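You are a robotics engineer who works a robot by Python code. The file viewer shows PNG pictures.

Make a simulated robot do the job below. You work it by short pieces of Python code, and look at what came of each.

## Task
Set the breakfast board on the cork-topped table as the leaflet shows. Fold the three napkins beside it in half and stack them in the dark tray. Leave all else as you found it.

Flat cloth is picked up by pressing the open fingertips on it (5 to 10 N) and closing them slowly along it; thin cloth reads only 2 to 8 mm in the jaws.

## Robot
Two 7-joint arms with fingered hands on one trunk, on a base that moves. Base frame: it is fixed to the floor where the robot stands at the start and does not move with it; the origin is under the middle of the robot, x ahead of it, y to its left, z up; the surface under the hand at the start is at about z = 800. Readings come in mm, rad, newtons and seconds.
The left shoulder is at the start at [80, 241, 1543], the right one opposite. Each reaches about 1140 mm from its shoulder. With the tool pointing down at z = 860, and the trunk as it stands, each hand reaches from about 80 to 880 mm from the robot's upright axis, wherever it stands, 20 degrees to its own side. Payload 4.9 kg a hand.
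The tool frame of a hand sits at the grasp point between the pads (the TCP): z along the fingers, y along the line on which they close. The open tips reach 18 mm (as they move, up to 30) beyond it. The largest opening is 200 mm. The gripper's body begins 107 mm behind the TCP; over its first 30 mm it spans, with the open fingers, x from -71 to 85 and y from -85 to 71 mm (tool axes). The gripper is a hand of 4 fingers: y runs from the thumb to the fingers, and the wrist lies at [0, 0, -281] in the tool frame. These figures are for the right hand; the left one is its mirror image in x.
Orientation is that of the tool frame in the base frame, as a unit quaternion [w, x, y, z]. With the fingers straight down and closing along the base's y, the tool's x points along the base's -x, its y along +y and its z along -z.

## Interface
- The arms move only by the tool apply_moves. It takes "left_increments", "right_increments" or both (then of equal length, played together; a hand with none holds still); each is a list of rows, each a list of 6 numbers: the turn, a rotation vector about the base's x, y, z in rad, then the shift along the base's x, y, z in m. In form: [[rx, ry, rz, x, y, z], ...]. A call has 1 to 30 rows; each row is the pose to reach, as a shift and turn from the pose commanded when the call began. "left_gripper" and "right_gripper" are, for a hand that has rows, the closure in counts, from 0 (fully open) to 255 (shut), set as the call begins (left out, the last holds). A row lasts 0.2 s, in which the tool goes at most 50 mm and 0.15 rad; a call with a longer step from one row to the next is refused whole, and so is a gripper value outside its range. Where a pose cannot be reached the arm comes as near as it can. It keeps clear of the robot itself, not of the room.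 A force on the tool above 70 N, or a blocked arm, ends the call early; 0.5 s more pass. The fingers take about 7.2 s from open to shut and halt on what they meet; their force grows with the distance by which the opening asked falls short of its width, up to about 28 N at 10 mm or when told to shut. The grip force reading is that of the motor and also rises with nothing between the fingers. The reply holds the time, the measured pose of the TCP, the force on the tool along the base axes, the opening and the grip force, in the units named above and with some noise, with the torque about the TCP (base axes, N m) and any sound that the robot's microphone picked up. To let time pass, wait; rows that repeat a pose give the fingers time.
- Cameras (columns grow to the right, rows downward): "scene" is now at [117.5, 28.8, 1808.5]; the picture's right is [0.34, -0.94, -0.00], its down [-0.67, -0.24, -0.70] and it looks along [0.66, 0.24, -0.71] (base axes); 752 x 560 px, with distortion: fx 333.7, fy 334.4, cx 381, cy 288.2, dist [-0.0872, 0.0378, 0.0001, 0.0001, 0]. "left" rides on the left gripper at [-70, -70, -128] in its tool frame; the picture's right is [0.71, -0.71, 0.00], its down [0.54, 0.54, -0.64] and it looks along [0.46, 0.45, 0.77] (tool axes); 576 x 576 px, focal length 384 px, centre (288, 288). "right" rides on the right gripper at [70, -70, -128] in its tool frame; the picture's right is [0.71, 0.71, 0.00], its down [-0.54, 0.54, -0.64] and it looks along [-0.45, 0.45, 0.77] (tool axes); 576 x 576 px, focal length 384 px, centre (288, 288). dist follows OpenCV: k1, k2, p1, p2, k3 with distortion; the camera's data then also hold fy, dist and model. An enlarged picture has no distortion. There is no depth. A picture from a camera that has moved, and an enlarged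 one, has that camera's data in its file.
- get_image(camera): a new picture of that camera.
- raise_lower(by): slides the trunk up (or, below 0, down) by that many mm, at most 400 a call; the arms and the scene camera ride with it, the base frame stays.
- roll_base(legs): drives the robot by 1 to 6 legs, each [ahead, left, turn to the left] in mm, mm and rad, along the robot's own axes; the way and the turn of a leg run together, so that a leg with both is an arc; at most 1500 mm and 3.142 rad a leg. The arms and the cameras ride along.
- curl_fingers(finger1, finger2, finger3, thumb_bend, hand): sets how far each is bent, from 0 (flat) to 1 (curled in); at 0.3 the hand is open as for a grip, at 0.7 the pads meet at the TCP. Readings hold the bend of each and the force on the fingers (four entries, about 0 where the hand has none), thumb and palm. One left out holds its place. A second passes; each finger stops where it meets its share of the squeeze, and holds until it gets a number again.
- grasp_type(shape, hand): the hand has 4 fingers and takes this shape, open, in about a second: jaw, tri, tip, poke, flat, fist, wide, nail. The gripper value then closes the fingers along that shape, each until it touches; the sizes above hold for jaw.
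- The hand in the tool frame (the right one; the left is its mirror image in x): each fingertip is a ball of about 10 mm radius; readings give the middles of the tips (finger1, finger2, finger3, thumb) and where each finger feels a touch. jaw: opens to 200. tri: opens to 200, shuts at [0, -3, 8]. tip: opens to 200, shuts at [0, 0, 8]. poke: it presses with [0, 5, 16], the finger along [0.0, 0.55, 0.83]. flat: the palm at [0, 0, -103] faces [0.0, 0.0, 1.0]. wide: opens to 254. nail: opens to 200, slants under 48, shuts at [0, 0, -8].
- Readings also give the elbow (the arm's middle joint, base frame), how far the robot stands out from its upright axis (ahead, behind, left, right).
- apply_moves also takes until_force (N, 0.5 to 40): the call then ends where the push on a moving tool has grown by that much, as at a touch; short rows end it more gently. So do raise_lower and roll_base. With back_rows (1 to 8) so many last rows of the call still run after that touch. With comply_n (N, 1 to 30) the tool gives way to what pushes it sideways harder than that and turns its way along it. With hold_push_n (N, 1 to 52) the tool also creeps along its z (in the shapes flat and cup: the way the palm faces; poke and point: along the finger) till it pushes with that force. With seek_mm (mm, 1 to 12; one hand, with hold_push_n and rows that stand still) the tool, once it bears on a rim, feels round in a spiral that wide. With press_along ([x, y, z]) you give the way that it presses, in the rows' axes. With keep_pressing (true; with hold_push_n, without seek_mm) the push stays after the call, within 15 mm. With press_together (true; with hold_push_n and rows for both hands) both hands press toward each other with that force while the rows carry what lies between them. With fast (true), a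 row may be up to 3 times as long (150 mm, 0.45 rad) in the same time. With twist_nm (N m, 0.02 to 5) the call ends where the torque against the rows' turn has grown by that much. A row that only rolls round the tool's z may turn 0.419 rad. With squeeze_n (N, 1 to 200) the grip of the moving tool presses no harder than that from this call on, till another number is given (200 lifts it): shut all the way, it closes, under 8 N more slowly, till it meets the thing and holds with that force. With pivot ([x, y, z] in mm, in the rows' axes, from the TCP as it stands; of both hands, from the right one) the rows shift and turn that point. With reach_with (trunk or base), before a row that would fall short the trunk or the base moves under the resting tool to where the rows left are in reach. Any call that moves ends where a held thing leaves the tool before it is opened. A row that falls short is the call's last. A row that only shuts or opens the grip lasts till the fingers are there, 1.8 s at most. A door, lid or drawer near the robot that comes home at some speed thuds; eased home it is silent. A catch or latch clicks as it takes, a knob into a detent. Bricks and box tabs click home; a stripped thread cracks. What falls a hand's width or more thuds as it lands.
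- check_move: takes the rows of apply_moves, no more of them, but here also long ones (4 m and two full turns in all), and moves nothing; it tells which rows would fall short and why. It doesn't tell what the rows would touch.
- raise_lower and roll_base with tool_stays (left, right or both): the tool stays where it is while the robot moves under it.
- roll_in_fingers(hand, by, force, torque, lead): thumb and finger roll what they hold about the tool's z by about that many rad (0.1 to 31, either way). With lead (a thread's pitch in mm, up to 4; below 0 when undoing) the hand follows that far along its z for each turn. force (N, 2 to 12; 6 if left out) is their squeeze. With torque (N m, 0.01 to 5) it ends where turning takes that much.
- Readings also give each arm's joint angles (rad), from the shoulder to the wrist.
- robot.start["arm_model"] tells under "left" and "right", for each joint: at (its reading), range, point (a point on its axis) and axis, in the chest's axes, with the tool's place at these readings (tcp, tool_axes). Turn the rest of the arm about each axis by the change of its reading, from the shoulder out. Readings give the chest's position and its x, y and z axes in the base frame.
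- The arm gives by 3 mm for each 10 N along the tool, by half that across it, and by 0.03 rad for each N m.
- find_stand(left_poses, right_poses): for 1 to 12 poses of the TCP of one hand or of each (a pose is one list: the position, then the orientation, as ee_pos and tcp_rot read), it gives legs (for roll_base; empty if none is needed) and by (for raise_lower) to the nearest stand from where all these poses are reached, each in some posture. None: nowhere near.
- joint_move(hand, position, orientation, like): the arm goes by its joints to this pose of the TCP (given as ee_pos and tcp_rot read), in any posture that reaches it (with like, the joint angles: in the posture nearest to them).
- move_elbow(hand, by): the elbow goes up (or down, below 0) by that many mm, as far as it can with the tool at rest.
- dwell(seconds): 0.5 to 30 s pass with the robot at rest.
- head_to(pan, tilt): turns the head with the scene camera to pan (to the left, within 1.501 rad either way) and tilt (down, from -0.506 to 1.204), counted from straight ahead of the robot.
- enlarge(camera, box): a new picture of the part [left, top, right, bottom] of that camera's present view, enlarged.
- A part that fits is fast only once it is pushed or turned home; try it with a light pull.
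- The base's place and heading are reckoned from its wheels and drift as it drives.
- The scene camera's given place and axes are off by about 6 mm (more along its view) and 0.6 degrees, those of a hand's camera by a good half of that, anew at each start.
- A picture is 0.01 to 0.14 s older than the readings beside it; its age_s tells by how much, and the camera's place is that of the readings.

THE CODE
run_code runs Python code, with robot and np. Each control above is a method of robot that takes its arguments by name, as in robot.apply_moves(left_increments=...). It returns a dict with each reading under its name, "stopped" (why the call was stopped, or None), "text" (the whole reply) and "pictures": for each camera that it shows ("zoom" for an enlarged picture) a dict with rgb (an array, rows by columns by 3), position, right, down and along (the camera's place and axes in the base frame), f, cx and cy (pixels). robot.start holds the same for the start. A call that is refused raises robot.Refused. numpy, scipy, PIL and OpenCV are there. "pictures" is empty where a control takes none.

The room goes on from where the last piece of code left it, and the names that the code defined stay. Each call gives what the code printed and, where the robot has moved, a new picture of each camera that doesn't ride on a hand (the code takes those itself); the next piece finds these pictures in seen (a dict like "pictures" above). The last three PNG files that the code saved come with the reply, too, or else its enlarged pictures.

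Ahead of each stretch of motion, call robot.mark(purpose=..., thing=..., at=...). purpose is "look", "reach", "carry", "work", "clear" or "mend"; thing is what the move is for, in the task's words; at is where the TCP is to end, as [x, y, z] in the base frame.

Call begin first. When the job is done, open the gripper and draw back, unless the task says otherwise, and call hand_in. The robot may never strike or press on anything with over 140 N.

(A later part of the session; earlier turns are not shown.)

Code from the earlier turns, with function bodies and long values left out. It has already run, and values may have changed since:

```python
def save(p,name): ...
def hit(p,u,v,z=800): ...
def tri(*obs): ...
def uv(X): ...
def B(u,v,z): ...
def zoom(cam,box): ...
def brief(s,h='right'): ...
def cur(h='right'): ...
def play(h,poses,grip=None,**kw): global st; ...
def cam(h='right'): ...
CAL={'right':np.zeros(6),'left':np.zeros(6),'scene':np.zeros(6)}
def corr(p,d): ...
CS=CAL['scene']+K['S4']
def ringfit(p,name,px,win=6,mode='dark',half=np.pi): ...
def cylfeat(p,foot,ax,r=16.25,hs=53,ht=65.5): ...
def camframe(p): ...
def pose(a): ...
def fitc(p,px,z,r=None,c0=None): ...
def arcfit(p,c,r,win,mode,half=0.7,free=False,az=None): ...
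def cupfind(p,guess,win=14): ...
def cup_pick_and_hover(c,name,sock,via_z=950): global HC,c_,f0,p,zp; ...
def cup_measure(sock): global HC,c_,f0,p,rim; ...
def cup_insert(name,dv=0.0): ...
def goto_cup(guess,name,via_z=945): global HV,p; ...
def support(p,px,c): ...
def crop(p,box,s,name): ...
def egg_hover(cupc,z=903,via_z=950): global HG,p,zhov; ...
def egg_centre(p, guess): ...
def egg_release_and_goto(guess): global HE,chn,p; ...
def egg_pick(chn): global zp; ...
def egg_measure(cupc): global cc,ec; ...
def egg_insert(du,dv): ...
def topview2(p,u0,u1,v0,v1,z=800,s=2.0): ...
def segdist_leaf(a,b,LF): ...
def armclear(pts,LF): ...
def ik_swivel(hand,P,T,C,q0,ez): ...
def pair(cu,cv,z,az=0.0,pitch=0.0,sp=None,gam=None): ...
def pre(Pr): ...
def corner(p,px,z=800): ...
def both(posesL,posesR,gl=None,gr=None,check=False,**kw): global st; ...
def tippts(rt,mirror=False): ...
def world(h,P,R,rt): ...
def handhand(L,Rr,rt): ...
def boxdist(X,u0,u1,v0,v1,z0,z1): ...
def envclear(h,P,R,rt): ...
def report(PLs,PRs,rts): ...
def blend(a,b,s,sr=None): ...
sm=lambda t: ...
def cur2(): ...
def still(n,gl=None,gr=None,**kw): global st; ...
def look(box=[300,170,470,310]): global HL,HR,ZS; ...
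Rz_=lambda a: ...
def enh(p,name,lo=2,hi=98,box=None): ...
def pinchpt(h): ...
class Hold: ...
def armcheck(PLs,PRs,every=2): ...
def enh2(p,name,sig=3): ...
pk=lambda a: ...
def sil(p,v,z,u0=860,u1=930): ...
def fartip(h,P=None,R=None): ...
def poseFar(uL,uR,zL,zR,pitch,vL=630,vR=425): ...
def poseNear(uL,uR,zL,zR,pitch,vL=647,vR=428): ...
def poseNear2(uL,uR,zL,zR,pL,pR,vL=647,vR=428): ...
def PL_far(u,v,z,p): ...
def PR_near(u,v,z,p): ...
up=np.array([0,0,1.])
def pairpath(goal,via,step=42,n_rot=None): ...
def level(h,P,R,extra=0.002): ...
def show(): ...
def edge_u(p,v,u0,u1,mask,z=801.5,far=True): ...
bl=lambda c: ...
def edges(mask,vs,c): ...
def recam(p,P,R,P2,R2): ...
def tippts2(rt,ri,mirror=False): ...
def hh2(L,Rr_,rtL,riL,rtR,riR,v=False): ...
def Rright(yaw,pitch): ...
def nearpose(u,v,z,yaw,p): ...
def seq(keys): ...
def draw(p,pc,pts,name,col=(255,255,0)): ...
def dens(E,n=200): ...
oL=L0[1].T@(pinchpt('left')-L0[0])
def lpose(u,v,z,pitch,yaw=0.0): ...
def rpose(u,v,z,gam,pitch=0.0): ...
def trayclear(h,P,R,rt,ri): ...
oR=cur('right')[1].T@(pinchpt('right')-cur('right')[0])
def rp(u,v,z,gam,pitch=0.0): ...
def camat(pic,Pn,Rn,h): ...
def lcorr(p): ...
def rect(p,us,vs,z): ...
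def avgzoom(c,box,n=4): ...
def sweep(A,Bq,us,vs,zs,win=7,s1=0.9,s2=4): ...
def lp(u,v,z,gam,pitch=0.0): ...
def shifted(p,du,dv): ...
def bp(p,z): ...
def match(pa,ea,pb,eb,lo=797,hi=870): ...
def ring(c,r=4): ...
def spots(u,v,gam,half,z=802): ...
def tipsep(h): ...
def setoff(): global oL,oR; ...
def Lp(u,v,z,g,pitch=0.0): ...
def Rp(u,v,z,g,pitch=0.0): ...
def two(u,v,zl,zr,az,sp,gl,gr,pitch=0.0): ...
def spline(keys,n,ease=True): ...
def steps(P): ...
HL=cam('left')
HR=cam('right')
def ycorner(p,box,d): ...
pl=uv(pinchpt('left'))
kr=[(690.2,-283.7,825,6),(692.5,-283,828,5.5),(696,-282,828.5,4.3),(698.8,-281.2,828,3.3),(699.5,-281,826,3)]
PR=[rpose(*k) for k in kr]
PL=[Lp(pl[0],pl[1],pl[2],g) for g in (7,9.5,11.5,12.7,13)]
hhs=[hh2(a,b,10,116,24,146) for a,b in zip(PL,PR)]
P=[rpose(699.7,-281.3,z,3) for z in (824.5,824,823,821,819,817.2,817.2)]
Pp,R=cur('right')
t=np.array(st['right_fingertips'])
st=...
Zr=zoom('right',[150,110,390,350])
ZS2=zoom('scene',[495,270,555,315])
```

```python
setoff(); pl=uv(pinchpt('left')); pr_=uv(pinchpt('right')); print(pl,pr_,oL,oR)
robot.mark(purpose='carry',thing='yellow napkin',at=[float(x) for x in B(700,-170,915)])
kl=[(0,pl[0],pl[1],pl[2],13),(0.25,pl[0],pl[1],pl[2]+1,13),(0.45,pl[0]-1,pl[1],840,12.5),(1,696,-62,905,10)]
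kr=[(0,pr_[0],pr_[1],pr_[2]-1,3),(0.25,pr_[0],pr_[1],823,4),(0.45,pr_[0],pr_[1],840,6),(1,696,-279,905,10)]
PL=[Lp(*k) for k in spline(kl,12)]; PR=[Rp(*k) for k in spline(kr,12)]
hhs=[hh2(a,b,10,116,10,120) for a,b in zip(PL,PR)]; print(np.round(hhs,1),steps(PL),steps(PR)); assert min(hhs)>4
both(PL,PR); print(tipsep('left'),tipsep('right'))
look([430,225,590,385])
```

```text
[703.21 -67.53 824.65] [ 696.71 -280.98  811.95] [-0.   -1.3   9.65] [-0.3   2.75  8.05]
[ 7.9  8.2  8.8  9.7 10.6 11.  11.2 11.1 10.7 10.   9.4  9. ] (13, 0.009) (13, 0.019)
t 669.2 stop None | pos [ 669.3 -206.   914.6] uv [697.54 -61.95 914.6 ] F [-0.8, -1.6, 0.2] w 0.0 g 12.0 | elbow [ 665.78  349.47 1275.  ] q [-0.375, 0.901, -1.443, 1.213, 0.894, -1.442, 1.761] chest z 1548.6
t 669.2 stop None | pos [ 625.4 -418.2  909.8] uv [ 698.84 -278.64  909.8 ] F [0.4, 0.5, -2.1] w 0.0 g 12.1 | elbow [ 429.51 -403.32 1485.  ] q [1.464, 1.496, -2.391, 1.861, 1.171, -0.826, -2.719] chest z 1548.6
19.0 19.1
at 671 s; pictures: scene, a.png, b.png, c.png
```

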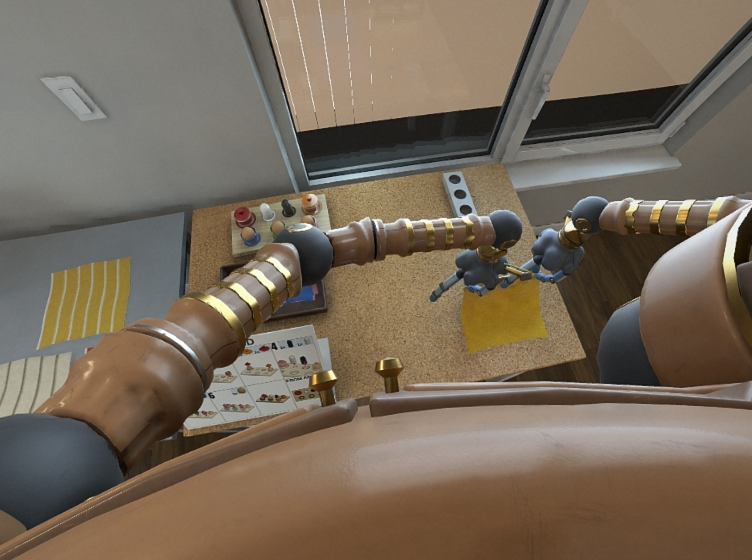

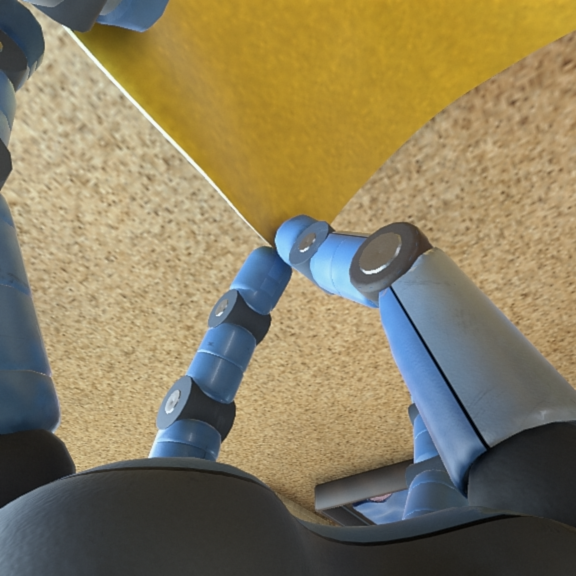

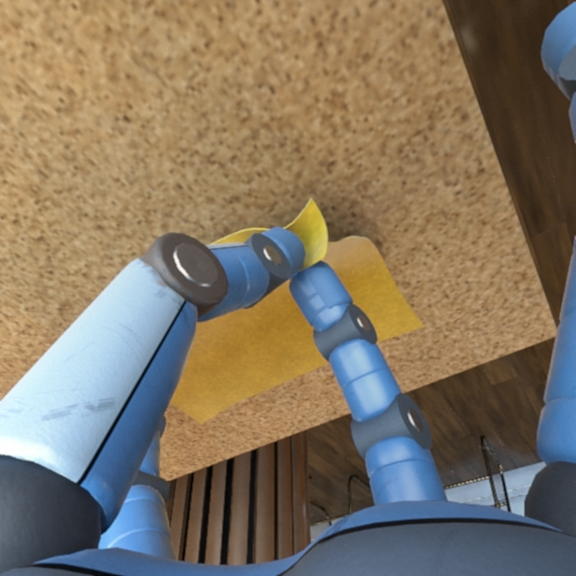

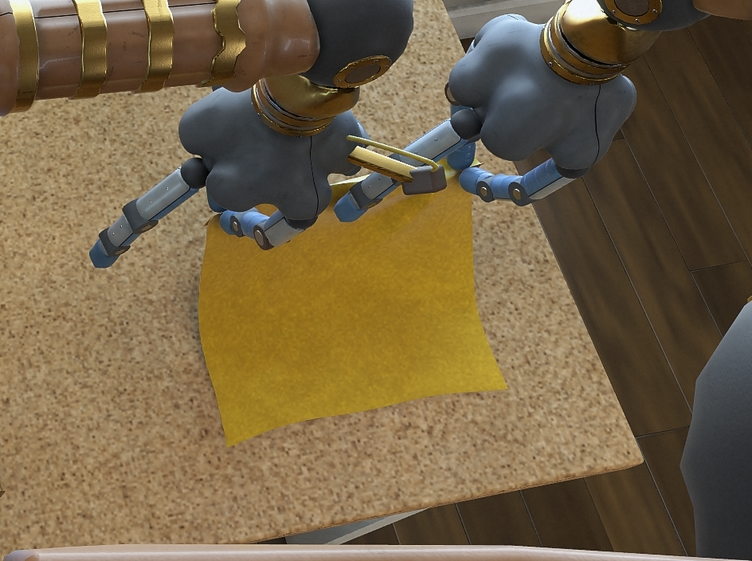

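```python
setoff(); pl=uv(pinchpt('left')); pr_=uv(pinchpt('right')); print(pl,pr_,oL,oR)
c0=(pl+pr_)/2; az0=np.degrees(np.arctan2(-(pl[0]-pr_[0]),pl[1]-pr_[1])); sp0=np.linalg.norm((pl-pr_)[:2]); print(c0,az0,sp0)
keys=[(0,c0[0],c0[1],pl[2],pr_[2],az0,sp0,10,10),(0.16,700,-150,1000,1000,0,217,10,10),(0.34,745,-40,1080,1080,-0.5,217,9.5,9.5),(0.68,850,265,1095,1095,-1.5,217,9,9),(1,903,522,1088,1088,-1.5,217,9,9)]
K=spline(keys,30); PP=[two(*k) for k in K]; PL=[p[0] for p in PP]; PR=[p[1] for p in PP]
print(steps(PL),steps(PR),np.round(min(hh2(a,b,10,116,10,116) for a,b in PP),1))
print({k:round(min(envclear(h,*p,10)[k] for h,Ps in (('left',PL),('right',PR)) for p in Ps)) for k in ('leaf','tray','board','holder')})
armcheck(PL,PR,4)
print(both(PL,PR,check=True)[:900])
```

```text
[696.27 -62.19 904.95] [ 696.79 -278.75  901.85] [-0.   -1.3   9.65] [-0.25  2.05  7.95]
[ 696.53 -170.47  903.4 ] 0.13598617660394832 216.56186058834442
(36, 0.002) (36, 0.002) 9.2
{'leaf': 154, 'tray': 245, 'board': 209, 'holder': 246}
left [(0, 0.0, 145, 1278), (4, 0.0, 168, 1296), (8, 0.0, 191, 1310), (12, 0.0, 190, 1307), (16, 0.0, 184, 1312), (20, 0.0, 186, 1324), (24, 0.0, 201, 1340), (28, 0.0, 224, 1354), (29, 0.0, 226, 1355)] [ 1.12  1.12 -1.58  1.81  1.13 -1.67  0.83]
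right [(0, 0.0, 575, 1488), (4, 0.0, 575, 1548), (8, 0.0, 575, 1588), (12, 0.0, 513, 1575), (16, 0.0, 436, 1548), (20, 0.0, 385, 1526), (24, 0.0, 364, 1509), (28, 0.0, 366, 1495), (29, 0.0, 366, 1494)] [ 0.09  1.47 -1.85  1.47  1.5  -1.29 -1.89]
every row is in reach
left fingertips at the last pose, as now bent (base frame): [[1012.0, 313.0, 1091.0], [1027.0, 428.0, 1088.0], [1025.0, 543.0, 1092.0], [1008.0, 429.0, 1089.0]]
right fingertips at the last pose, as now bent (base frame): [[963.0, 100.0, 1090.0], [957.0, 217.0, 1088.0], [974.0, 331.0, 1089.0], [976.0, 216.0, 1088.0]]
at 674 s; pictures: scene
```

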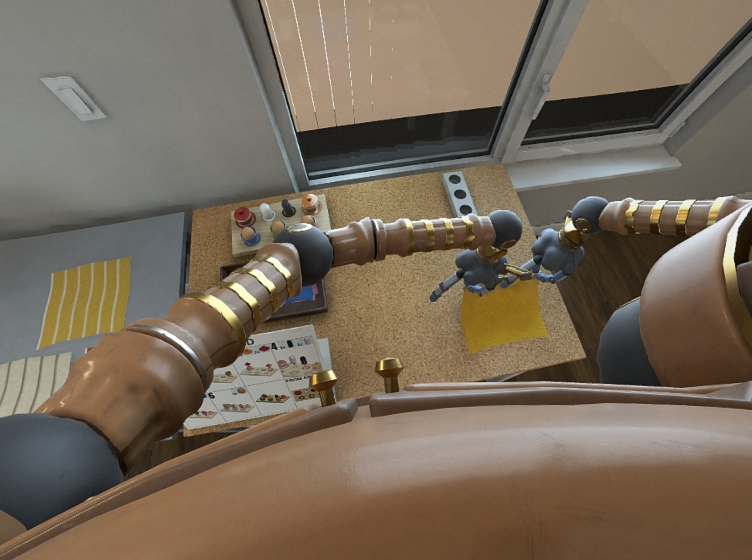

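```python
robot.mark(purpose='carry',thing='yellow napkin',at=[float(x) for x in B(903,522,1096)])
both(PL,PR); print(tipsep('left'),tipsep('right'))
look([195,190,375,340])
```

```text
t 681.5 stop None | pos [1018.4  428.  1098. ] uv [ 906.81  630.89 1098.  ] F [-0.7, 0.3, -0.1] w 0.0 g 12.1 | elbow [ 564.66  871.86 1378.  ] q [1.126, 1.183, -1.634, 1.852, 1.171, -1.618, 0.883] chest z 1549.0
t 681.5 stop None | pos [ 969.2  216.3 1095.8] uv [ 902.82  413.59 1095.8 ] F [0.0, 0.2, -0.8] w 0.0 g 12.1 | elbow [ 797.56   23.78 1493.  ] q [0.117, 1.47, -1.836, 1.515, 1.475, -1.299, -1.874] chest z 1549.0
19.0 19.1
at 683 s; pictures: scene, a.png, b.png, c.png
```

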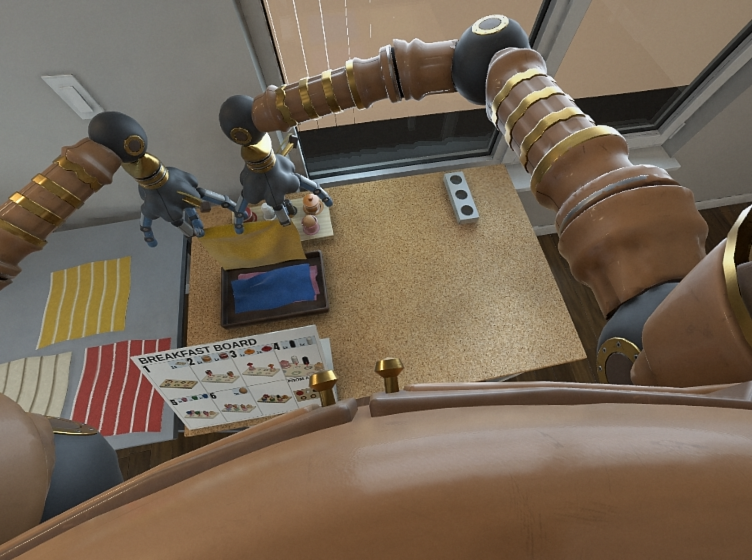

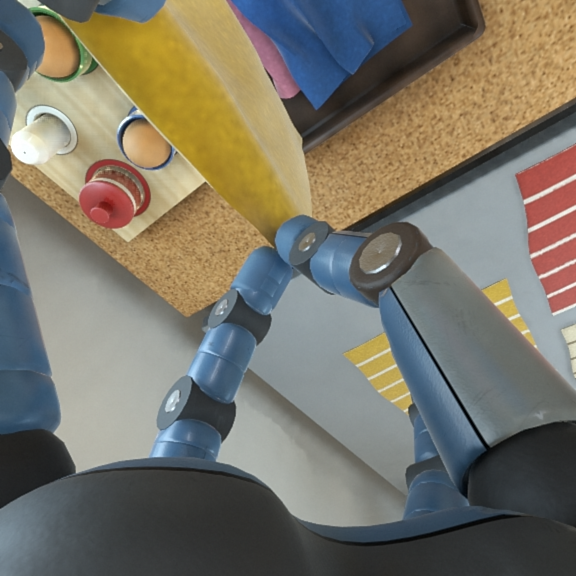

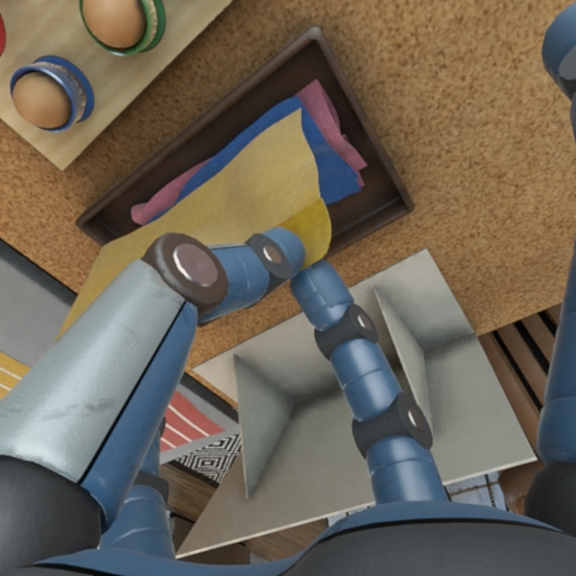

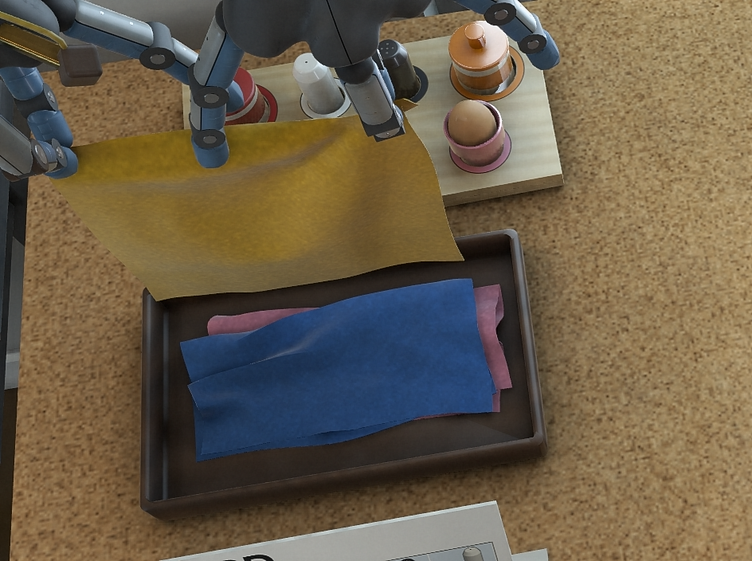

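```python
ZS=zoom('scene',[205,225,335,335]); Zr=zoom('right',[70,50,400,380]); save(ZS,'c.png'); save(Zr,'b.png')
print(ZS['rgb'].shape)
```

```text
(561, 752, 3)
at 687 s; pictures: c.png, b.png
```

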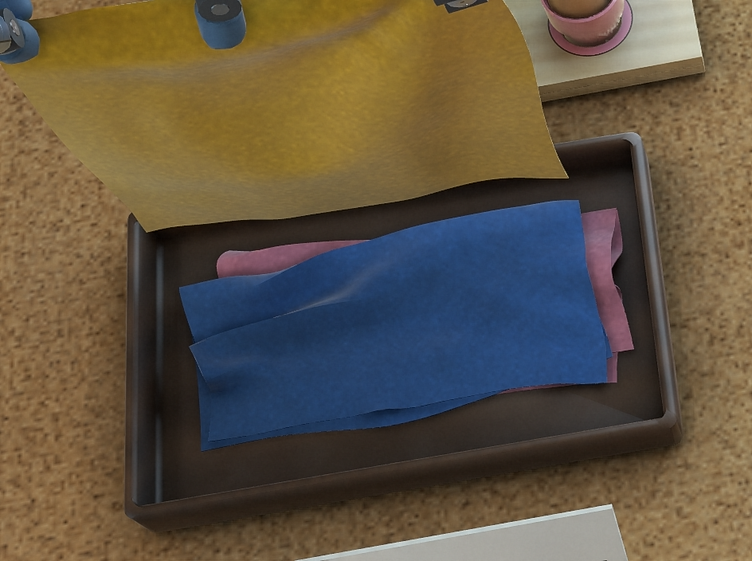

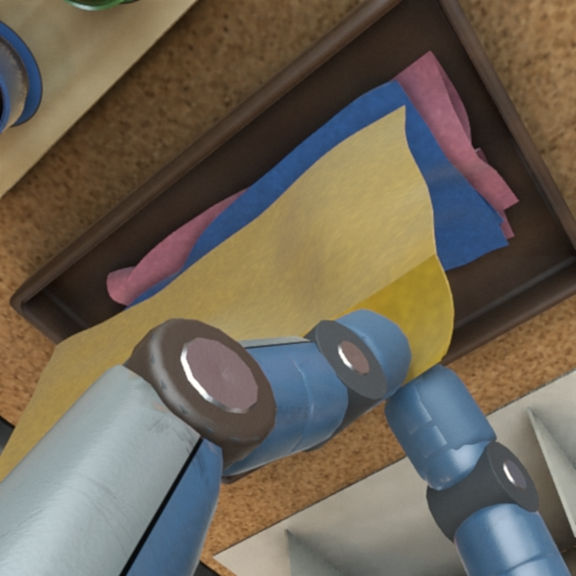

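```python
prz=corr(Zr,CAL['right']); ps=corr(ZS,CS)
for a,b in [((568,178),(405,106)),((147,231),(57,345)),((579,200),(397,81)),((618,208),(431,52)),((608,381),(509,245))]:
    X,e=tri((ps,*a),(prz,*b)); print(uv(X).round(1),e)
match(ps,[(520,178),(470,183),(410,198),(340,210),(280,219),(210,222)],prz,[(405,106),(370,124),(330,150),(295,182),(260,215),(215,246),(170,284),(130,308),(90,327),(57,345)],850,900)
print(uv(pinchpt('left')).round(1),uv(pinchpt('right')).round(1))
print('blue far silhouette'); 
for a in [(579,200),(520,204),(450,217),(400,230),(340,247),(270,275),(180,288),(191,347),(202,449)]: print(a,[uv(hit(ps,*a,z)).round().tolist() for z in (812,825,840)])
```

```text
[900.3 403.5 864.9] [0.7, 0.7]
[913.2 660.4 866.2] [0.6, 0.6]
[904.5 404.1 827.5] [1.2, 1.2]
[902.4 382.3 811.5] [1.6, 1.6]
[780.8 402.6 815.2] [1.5, 1.5]
(520, 178) [[905.0, 432.0, 867.0]]
(470, 183) [[905.0, 462.0, 871.0]]
(410, 198) [[902.0, 499.0, 871.0]]
(340, 210) [[903.0, 543.0, 870.0]]
(280, 219) [[903.0, 579.0, 871.0]]
(210, 222) [[909.0, 620.0, 871.0]]
[ 905.5  630.7 1088.3] [ 900.8  413.5 1087.8]
blue far silhouette
(579, 200) [[913.0, 405.0, 812.0], [906.0, 403.0, 825.0], [897.0, 401.0, 840.0]]
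(520, 204) [[918.0, 443.0, 812.0], [910.0, 441.0, 825.0], [902.0, 438.0, 840.0]]
(450, 217) [[917.0, 489.0, 812.0], [910.0, 486.0, 825.0], [901.0, 483.0, 840.0]]
(400, 230) [[914.0, 522.0, 812.0], [907.0, 519.0, 825.0], [898.0, 515.0, 840.0]]
(340, 247) [[909.0, 561.0, 812.0], [902.0, 557.0, 825.0], [894.0, 553.0, 840.0]]
(270, 275) [[898.0, 607.0, 812.0], [891.0, 602.0, 825.0], [883.0, 597.0, 840.0]]
(180, 288) [[900.0, 664.0, 812.0], [893.0, 658.0, 825.0], [885.0, 652.0, 840.0]]
(191, 347) [[857.0, 658.0, 812.0], [850.0, 652.0, 825.0], [843.0, 646.0, 840.0]]
(202, 449) [[786.0, 652.0, 812.0], [781.0, 647.0, 825.0], [774.0, 641.0, 840.0]]
at 687 s; pictures: none, as the robot has not moved
```

```python
setoff()
robot.mark(purpose='work',thing='yellow napkin',at=[float(x) for x in B(838,514,1003)])
keys=[(0,903.1,522.1,1088.3,1087.8,-1.3,217,9,9),(0.25,898,515,1066,1066,0,217,10,10),(0.5,882,514,1044,1044,0.3,217,10.5,10.5),(1,838,514,995,995,0.3,217,10.5,10.5)]
K=spline(keys,14); PP=[two(*k) for k in K]; PL=[p[0] for p in PP]; PR=[p[1] for p in PP]
hm=min(hh2(a,b,10,116,10,116) for a,b in PP); ec={k:round(min(envclear(h,*p,10)[k] for h,Ps in (('left',PL),('right',PR)) for p in Ps)) for k in ('leaf','tray','board','holder')}
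print(steps(PL),steps(PR),round(hm,1),ec); assert hm>5 and min(ec.values())>20
tx=both(PL,PR,check=True); assert tx.startswith('every row'),tx
both(PL,PR); print(tipsep('left'),tipsep('right'))
look([195,215,355,345])
```

```text
(11, 0.006) (11, 0.006) 9.9 {'leaf': 151, 'tray': 155, 'board': 176, 'holder': 434}
t 690.6 stop None | pos [ 949.9  434.2 1004.4] uv [ 838.52  622.68 1004.4 ] F [0.8, -1.7, 0.6] w 0.0 g 12.1 | elbow [ 504.8   874.44 1325.  ] q [1.262, 1.072, -1.824, 1.934, 1.016, -1.529, 0.92] chest z 1547.6
t 690.6 stop None | pos [ 905.7  222.  1002.5] uv [ 839.52  405.92 1002.5 ] F [1.0, 0.5, 0.1] w 0.0 g 12.2 | elbow [ 788.55   22.88 1442.  ] q [0.119, 1.367, -1.95, 1.592, 1.342, -1.206, -1.763] chest z 1547.6
19.0 18.5
at 692 s; pictures: scene, a.png, b.png, c.png
```

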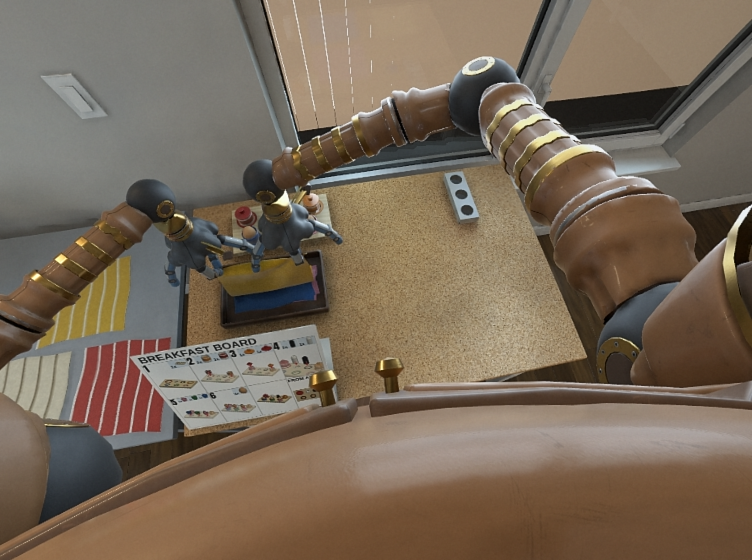

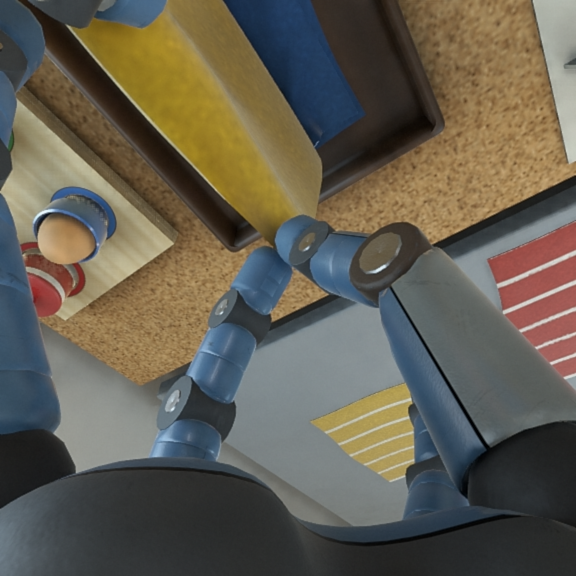

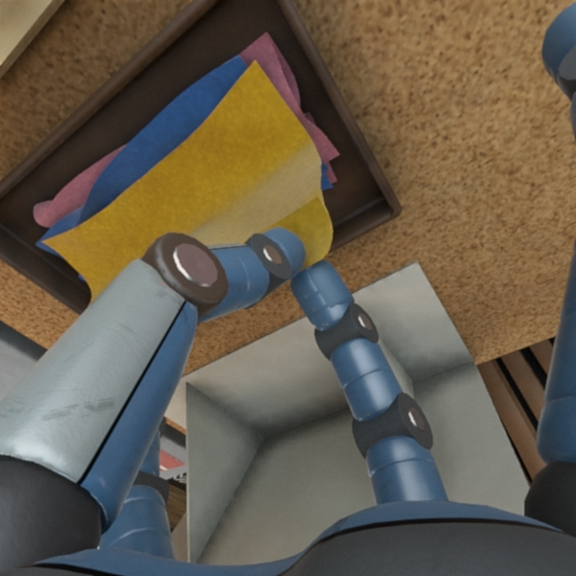

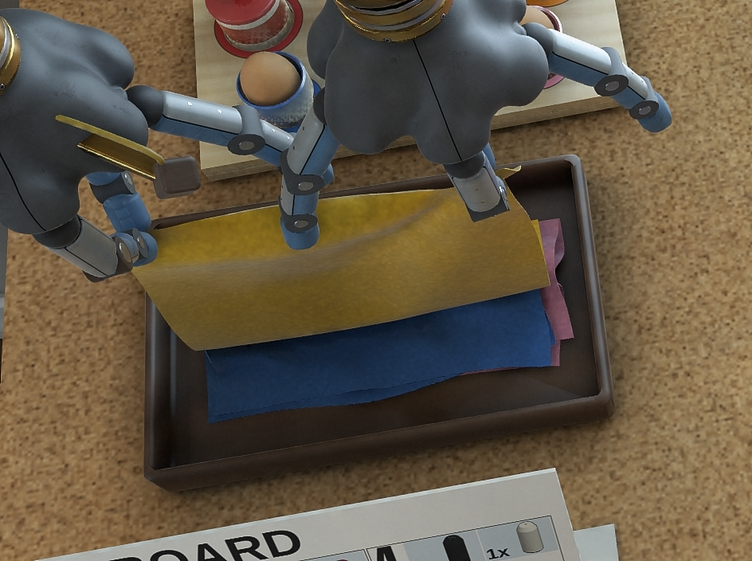

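```python
pr=corr(HR,CAL['right']); ps=corr(ZS,CS)
X,e=tri((ps,539,221),(pr,255,60)); print(uv(X).round(1),e)
for a in [(255,60),(215,110),(170,152),(120,195),(80,222),(44,240),(36,244),(243,54),(140,135)]: print(a,[uv(hit(pr,*a,z)).round().tolist() for z in (815,828,840)])
for a in [(550,286),(370,325),(195,350)]: print(a,[uv(hit(ps,*a,z)).round().tolist() for z in (830,845,860)])
print(uv(pinchpt('left')).round(1),uv(pinchpt('right')).round(1),np.round(st['right_fingertips'],1))
Zr=zoom('right',[200,150,380,330]); save(Zr,'b.png')
```

```text
[894.6 396.1 827.7] [0.8, 0.8]
(255, 60) [[894.0, 399.0, 815.0], [895.0, 397.0, 828.0], [896.0, 395.0, 840.0]]
(215, 110) [[885.0, 444.0, 815.0], [886.0, 440.0, 828.0], [888.0, 436.0, 840.0]]
(170, 152) [[882.0, 495.0, 815.0], [884.0, 489.0, 828.0], [885.0, 483.0, 840.0]]
(120, 195) [[880.0, 558.0, 815.0], [882.0, 549.0, 828.0], [884.0, 541.0, 840.0]]
(80, 222) [[884.0, 609.0, 815.0], [885.0, 598.0, 828.0], [887.0, 588.0, 840.0]]
(44, 240) [[891.0, 653.0, 815.0], [893.0, 641.0, 828.0], [894.0, 629.0, 840.0]]
(36, 244) [[893.0, 663.0, 815.0], [894.0, 650.0, 828.0], [895.0, 638.0, 840.0]]
(243, 54) [[901.0, 403.0, 815.0], [902.0, 401.0, 828.0], [903.0, 399.0, 840.0]]
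(140, 135) [[905.0, 504.0, 815.0], [906.0, 498.0, 828.0], [906.0, 492.0, 840.0]]
(550, 286) [[837.0, 393.0, 830.0], [830.0, 391.0, 845.0], [823.0, 389.0, 860.0]]
(370, 325) [[832.0, 527.0, 830.0], [825.0, 523.0, 845.0], [817.0, 519.0, 860.0]]
(195, 350) [[837.0, 654.0, 830.0], [830.0, 648.0, 845.0], [822.0, 642.0, 860.0]]
[837.2 622.4 994.8] [837.9 405.2 994.9] [[ 116.4   -0.4    5.5]
 [   1.4   10.9    7.7]
 [-115.2   -0.8    6.4]
 [  -0.5   -7.5    7.6]]
at 695 s; pictures: b.png
```

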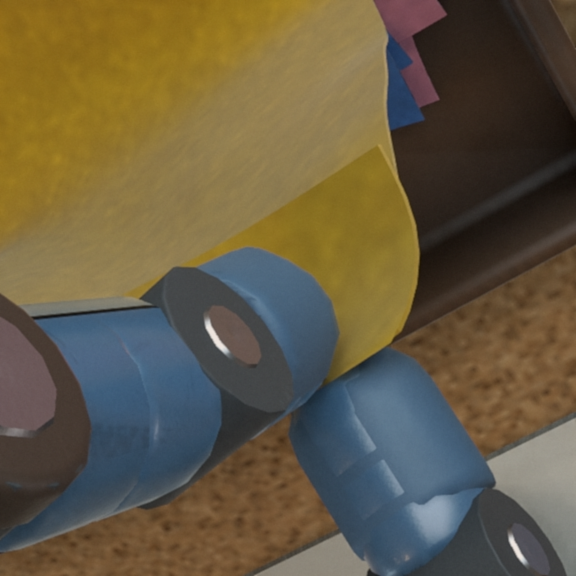

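```python
setoff()
robot.mark(purpose='work',thing='yellow napkin',at=[float(x) for x in B(850,520,876)])
keys=[(0,837.5,513.8,994.8,994.9,0.2,217,10.5,10.5),(0.27,803,515,952,952,0.3,217,10.5,10.5),(0.45,792,516,922,922,0.3,217,10.5,10.5),(0.62,801,518,899,899,0.3,217,10.5,10.5),(0.82,826,519.5,879,879,0.3,217,10.5,10.5),(1,850,520,867,867,0.3,217,10.5,10.5)]
K=spline(keys,20); PP=[two(*k) for k in K]; PL=[p[0] for p in PP]; PR=[p[1] for p in PP]
hm=min(hh2(a,b,10,116,10,116) for a,b in PP); ec={k:round(min(envclear(h,*p,10)[k] for h,Ps in (('left',PL),('right',PR)) for p in Ps)) for k in ('leaf','tray','board','holder')}
print(steps(PL),steps(PR),round(hm,1),ec); armcheck(PL,PR,4); assert hm>5 and min(ec.values())>15
tx=both(PL,PR,check=True); assert tx.startswith('every row'),tx
both(PL,PR); print(tipsep('left'),tipsep('right'))
look([205,225,345,340])
```

```text
(12, 0.0) (12, 0.0) 10.9 {'leaf': 99, 'tray': 44, 'board': 96, 'holder': 402}
left [(0, 0.0, 186, 1321), (4, 0.0, 159, 1307), (8, 0.0, 130, 1294), (12, 0.0, 113, 1284), (16, 0.0, 108, 1278), (19, 0.0, 109, 1276)] [ 1.21  0.96 -1.92  1.66  0.91 -1.34  0.82]
right [(0, 0.0, 251, 1439), (4, 0.0, 209, 1419), (8, 0.0, 173, 1397), (12, 0.0, 167, 1381), (16, 0.0, 184, 1370), (19, 0.0, 195, 1366)] [ 0.02  1.19 -2.01  1.29  1.29 -1.06 -1.9 ]
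t 700.8 stop None | pos [963.1 437.5 876.5] uv [850.74 628.66 876.5 ] F [-0.8, -1.5, -0.3] w 0.0 g 12.2 | elbow [ 512.52  838.25 1280.  ] q [1.21, 0.962, -1.929, 1.669, 0.906, -1.344, 0.834] chest z 1548.0
t 700.8 stop None | pos [919.2 225.  874.7] uv [852.1  411.67 874.7 ] F [-0.5, 0.9, -1.4] w 0.0 g 12.0 | elbow [ 763.17   60.42 1366.9 ] q [0.031, 1.196, -2.016, 1.312, 1.269, -1.065, -1.878] chest z 1548.0
18.0 18.5
at 702 s; pictures: scene, a.png, b.png, c.png
```

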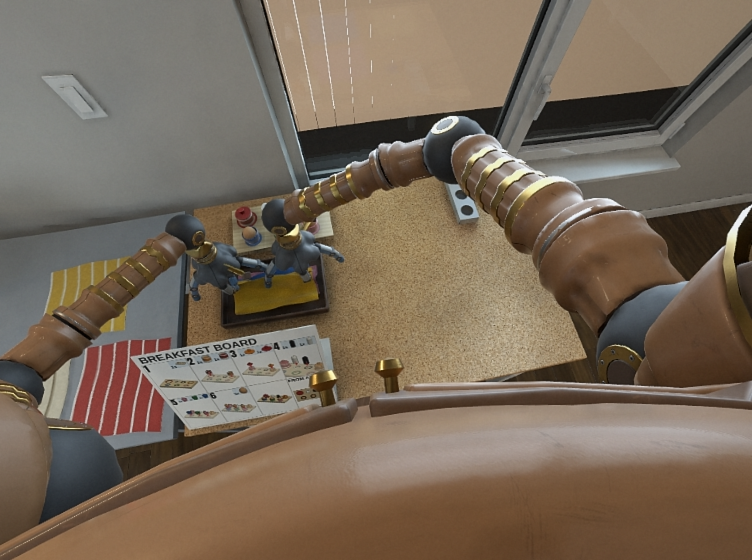

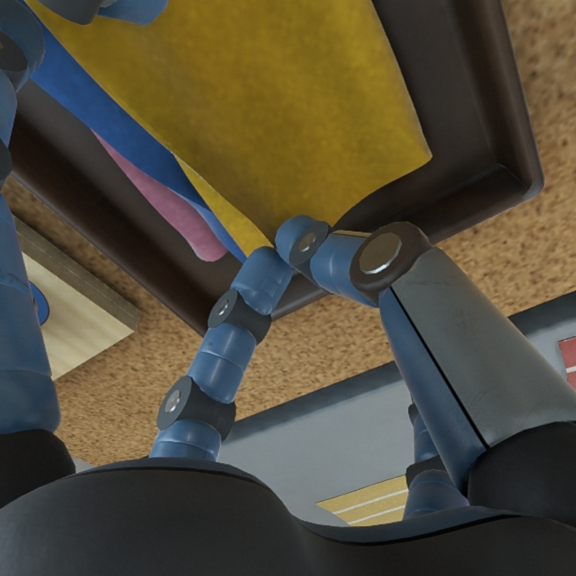

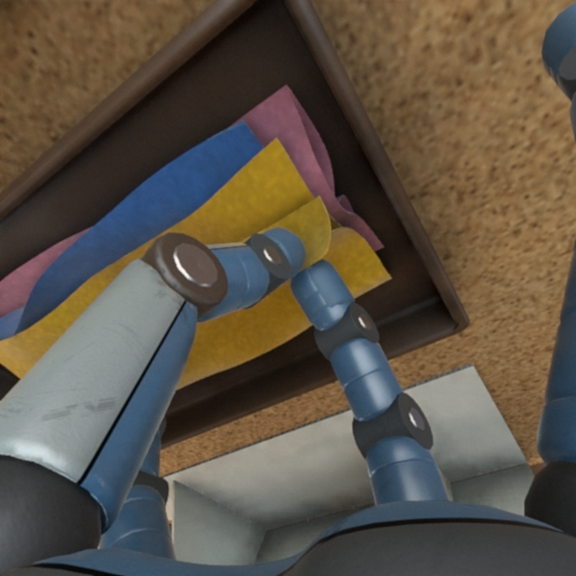

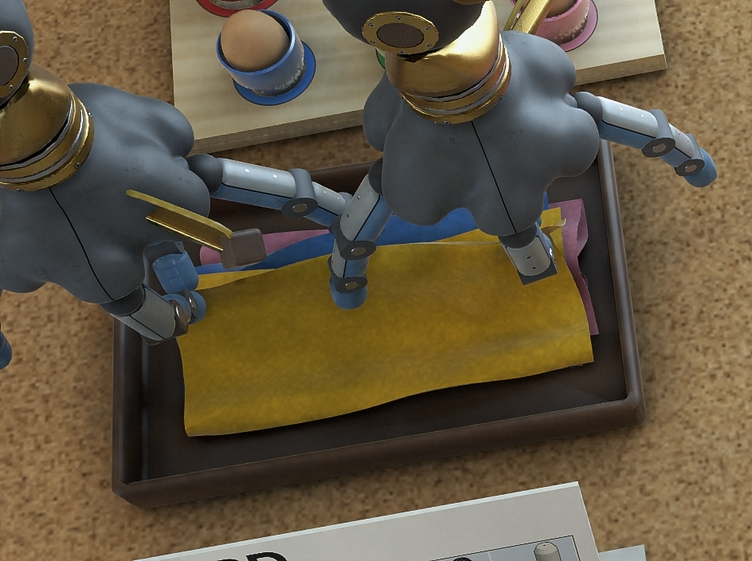

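```python
pr=corr(HR,CAL['right']); ps=corr(ZS,CS); pL=shifted(HL,4,4)
for a,b in [((560,208),(277,138)),((594,361),(391,277)),((566,221),(319,196))]:
    X,e=tri((ps,*a),(pr,*b)); print(uv(X).round(1),e)
X,e=tri((ps,188,435),(pL,432,158)); print('fold left',uv(X).round(1),e)
print('bottom edge from right cam'); 
for a in [(277,138),(230,180),(200,208),(160,237),(100,272),(50,315),(0,340)]: print(a,[uv(hit(pr,*a,z)).round().tolist() for z in (820,830,840)])
print('top edge left cam'); match(pL,[(240,222),(200,180),(170,150),(130,110),(90,68),(55,30)],ps,[(205,289),(240,279),(280,266),(330,256),(380,247),(440,243),(500,240)],830,890)
print('bottom edge left cam'); match(pL,[(245,255),(215,215),(190,180)],ps,[(190,276),(230,272),(270,269)],805,850)
for a in [(245,255),(215,215),(190,180)]: print(a,[uv(hit(pL,*a,z)).round().tolist() for z in (815,825,835)])
for a in [(188,435),(290,425),(380,403),(480,383),(594,361)]: print(a,[uv(hit(ps,*a,z)).round().tolist() for z in (815,825,835)])
print(uv(pinchpt('left')).round(1),uv(pinchpt('right')).round(1))
Zs=avgzoom('scene',[222,262,262,302]); Zs['rgb']=Zs['rgb'].astype(np.uint8); save(Zs,'c.png'); Zl=zoom('left',[130,110,370,350]); save(Zl,'a.png'); Zr=zoom('right',[200,100,420,320]); save(Zr,'b.png')
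```

```text
[889.9 395.3 827. ] [0.2, 0.2]
[781.1 388.7 813.3] [0.4, 0.4]
[866.9 389.6 850.3] [0.1, 0.1]
fold left [779.8 650.2 819. ] [1.7, 1.7]
bottom edge from right cam
(277, 138) [[888.0, 397.0, 820.0], [891.0, 394.0, 830.0], [893.0, 392.0, 840.0]]
(230, 180) [[885.0, 427.0, 820.0], [888.0, 423.0, 830.0], [890.0, 419.0, 840.0]]
(200, 208) [[882.0, 449.0, 820.0], [885.0, 444.0, 830.0], [888.0, 439.0, 840.0]]
(160, 237) [[881.0, 479.0, 820.0], [884.0, 472.0, 830.0], [887.0, 465.0, 840.0]]
(100, 272) [[884.0, 525.0, 820.0], [887.0, 515.0, 830.0], [890.0, 506.0, 840.0]]
(50, 315) [[880.0, 579.0, 820.0], [883.0, 566.0, 830.0], [886.0, 554.0, 840.0]]
(0, 340) [[885.0, 627.0, 820.0], [888.0, 612.0, 830.0], [891.0, 597.0, 840.0]]
top edge left cam
(240, 222) [[875.0, 621.0, 831.0]]
(200, 180) [[865.0, 586.0, 858.0]]
(170, 150) [[861.0, 569.0, 868.0]]
(130, 110) [[868.0, 552.0, 857.0]]
(90, 68) [[869.0, 535.0, 855.0], [871.0, 535.0, 851.0]]
(55, 30) [[870.0, 522.0, 853.0], [872.0, 521.0, 850.0]]
bottom edge left cam
(245, 255) [[890.0, 642.0, 824.0]]
(215, 215) [[887.0, 614.0, 823.0]]
(190, 180) [[883.0, 591.0, 827.0]]
(245, 255) [[895.0, 647.0, 815.0], [890.0, 642.0, 825.0], [884.0, 637.0, 835.0]]
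(215, 215) [[891.0, 617.0, 815.0], [886.0, 613.0, 825.0], [882.0, 610.0, 835.0]]
(190, 180) [[888.0, 594.0, 815.0], [884.0, 591.0, 825.0], [879.0, 589.0, 835.0]]
(188, 435) [[781.0, 650.0, 815.0], [776.0, 646.0, 825.0], [772.0, 642.0, 835.0]]
(290, 425) [[775.0, 585.0, 815.0], [771.0, 582.0, 825.0], [766.0, 579.0, 835.0]]
(380, 403) [[778.0, 528.0, 815.0], [774.0, 525.0, 825.0], [770.0, 522.0, 835.0]]
(480, 383) [[780.0, 463.0, 815.0], [775.0, 461.0, 825.0], [771.0, 459.0, 835.0]]
(594, 361) [[780.0, 388.0, 815.0], [776.0, 387.0, 825.0], [772.0, 386.0, 835.0]]
[849.8 628.8 866.7] [850.5 410.9 867. ]
at 708 s; pictures: c.png, a.png, b.png
```

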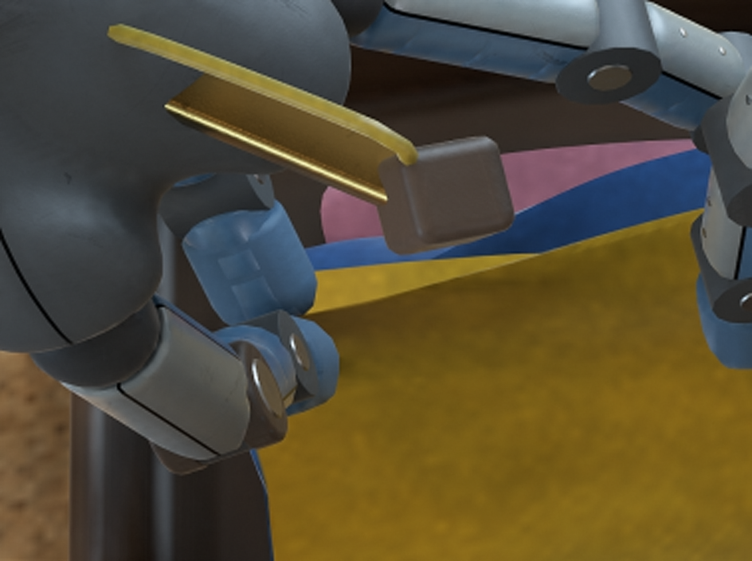

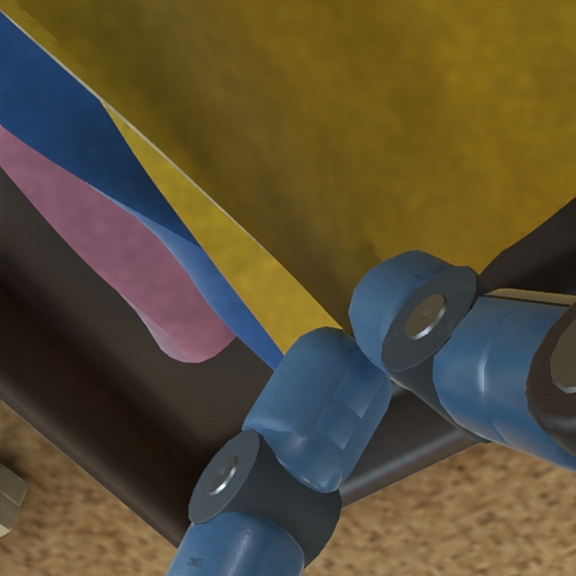

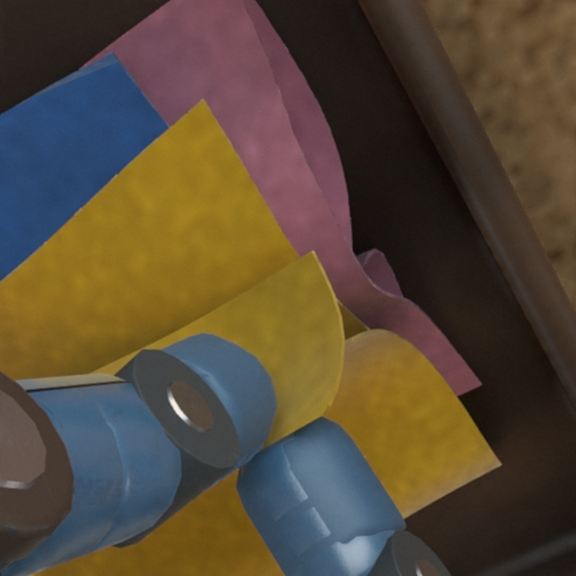

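```python
a_=pinchpt('left')+up*5; b_=pinchpt('right')+up*5
line=[a_+(b_-a_)*s for s in np.linspace(0,1,23)]
Zs=avgzoom('scene',[225,252,325,327],4); Zs['rgb']=np.clip(Zs['rgb']*1.35,0,255).astype(np.uint8); pz=corr(Zs,CS)
draw(Zs,pz,line,'c.png',(255,0,0))
HL=cam('left'); draw(HL,shifted(HL,4,4),line,'a.png',(255,0,0))
Zr=avgzoom('right',[0,170,250,420],3); Zr['rgb']=np.clip(Zr['rgb']*1.2,0,255).astype(np.uint8); draw(Zr,corr(Zr,CAL['right']),line+[B(868,v,848) for v in range(390,660,10)],'b.png',(255,0,0))
```

```text
at 711 s; pictures: c.png, a.png, b.png
```

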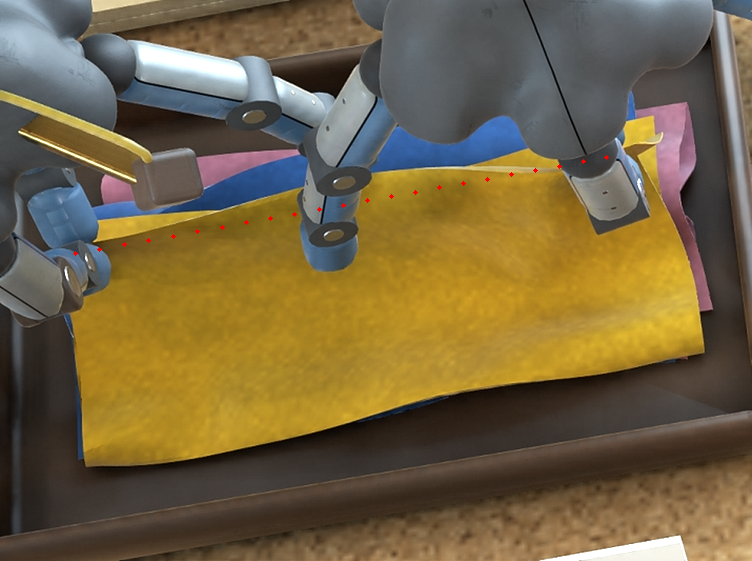

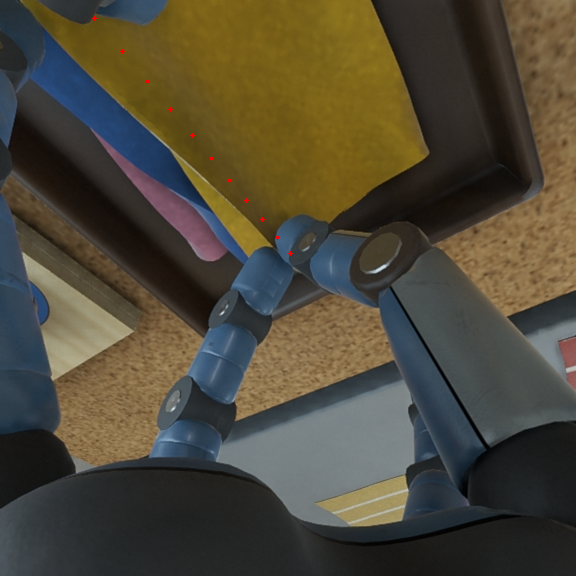

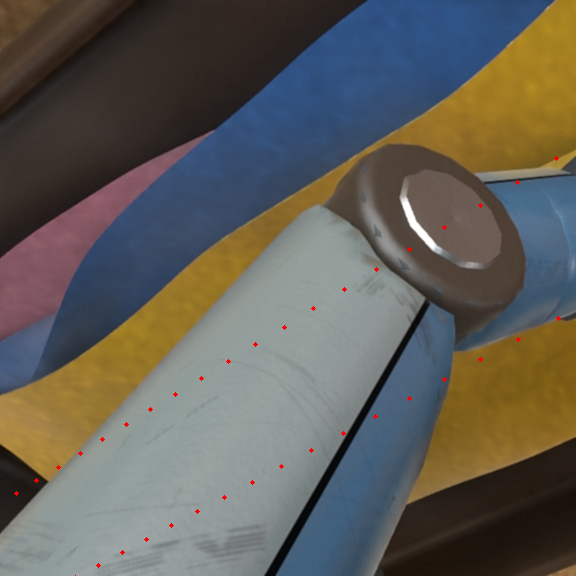

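```python
setoff()
robot.mark(purpose='mend',thing='yellow napkin',at=[float(x) for x in B(757,520,912)])
keys=[(0,850.2,519.9,866.7,867,0.2,217.5,10.5,10.5),(0.25,840,519,903,903,0.3,217,10.5,10.5),(0.48,803,518,923,923,0.3,217,10.5,10.5),(0.66,775,517,926,926,0.3,217,10.5,10.5),(0.84,756,517,919,919,0.3,217,10.5,10.5),(1,756,517,903,903,0.3,217,10.5,10.5)]
K=spline(keys,16); PP=[two(*k) for k in K]; PL=[p[0] for p in PP]; PR=[p[1] for p in PP]
hm=min(hh2(a,b,10,116,10,116) for a,b in PP); ec={k:round(min(envclear(h,*p,10)[k] for h,Ps in (('left',PL),('right',PR)) for p in Ps)) for k in ('leaf','tray','board','holder')}
print(steps(PL),steps(PR),round(hm,1),ec); armcheck(PL,PR,4); assert hm>5 and min(ec.values())>25
tx=both(PL,PR,check=True); assert tx.startswith('every row'),tx
both(PL,PR); print(tipsep('left'),tipsep('right'))
look([200,235,340,350])
```

```text
(15, 0.0) (15, 0.0) 10.4 {'leaf': 63, 'tray': 46, 'board': 97, 'holder': 402}
left [(0, 0.0, 112, 1279), (4, 0.0, 131, 1292), (8, 0.0, 132, 1297), (12, 0.0, 119, 1295), (15, 0.0, 107, 1290)] [ 1.42  1.   -2.07  1.96  0.85 -1.4   0.93]
right [(0, 0.0, 197, 1368), (4, 0.0, 201, 1389), (8, 0.0, 172, 1397), (12, 0.0, 143, 1390), (15, 0.0, 133, 1382)] [ 0.08  1.23 -2.05  1.61  1.17 -1.13 -1.62]
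t 714.5 stop None | pos [870.  454.7 912.9] uv [756.1  626.07 912.9 ] F [-0.3, -0.7, 0.1] w 0.0 g 11.9 | elbow [ 434.4   873.75 1290.  ] q [1.436, 1.0, -2.073, 1.972, 0.838, -1.407, 0.93] chest z 1548.9
t 714.5 stop None | pos [826.9 242.7 911. ] uv [758.14 409.74 911.  ] F [0.8, 0.5, 0.4] w 0.0 g 12.1 | elbow [ 770.69   39.53 1385.  ] q [0.079, 1.239, -2.059, 1.62, 1.176, -1.127, -1.604] chest z 1548.9
18.9 18.5
at 716 s; pictures: scene, a.png, b.png, c.png
```

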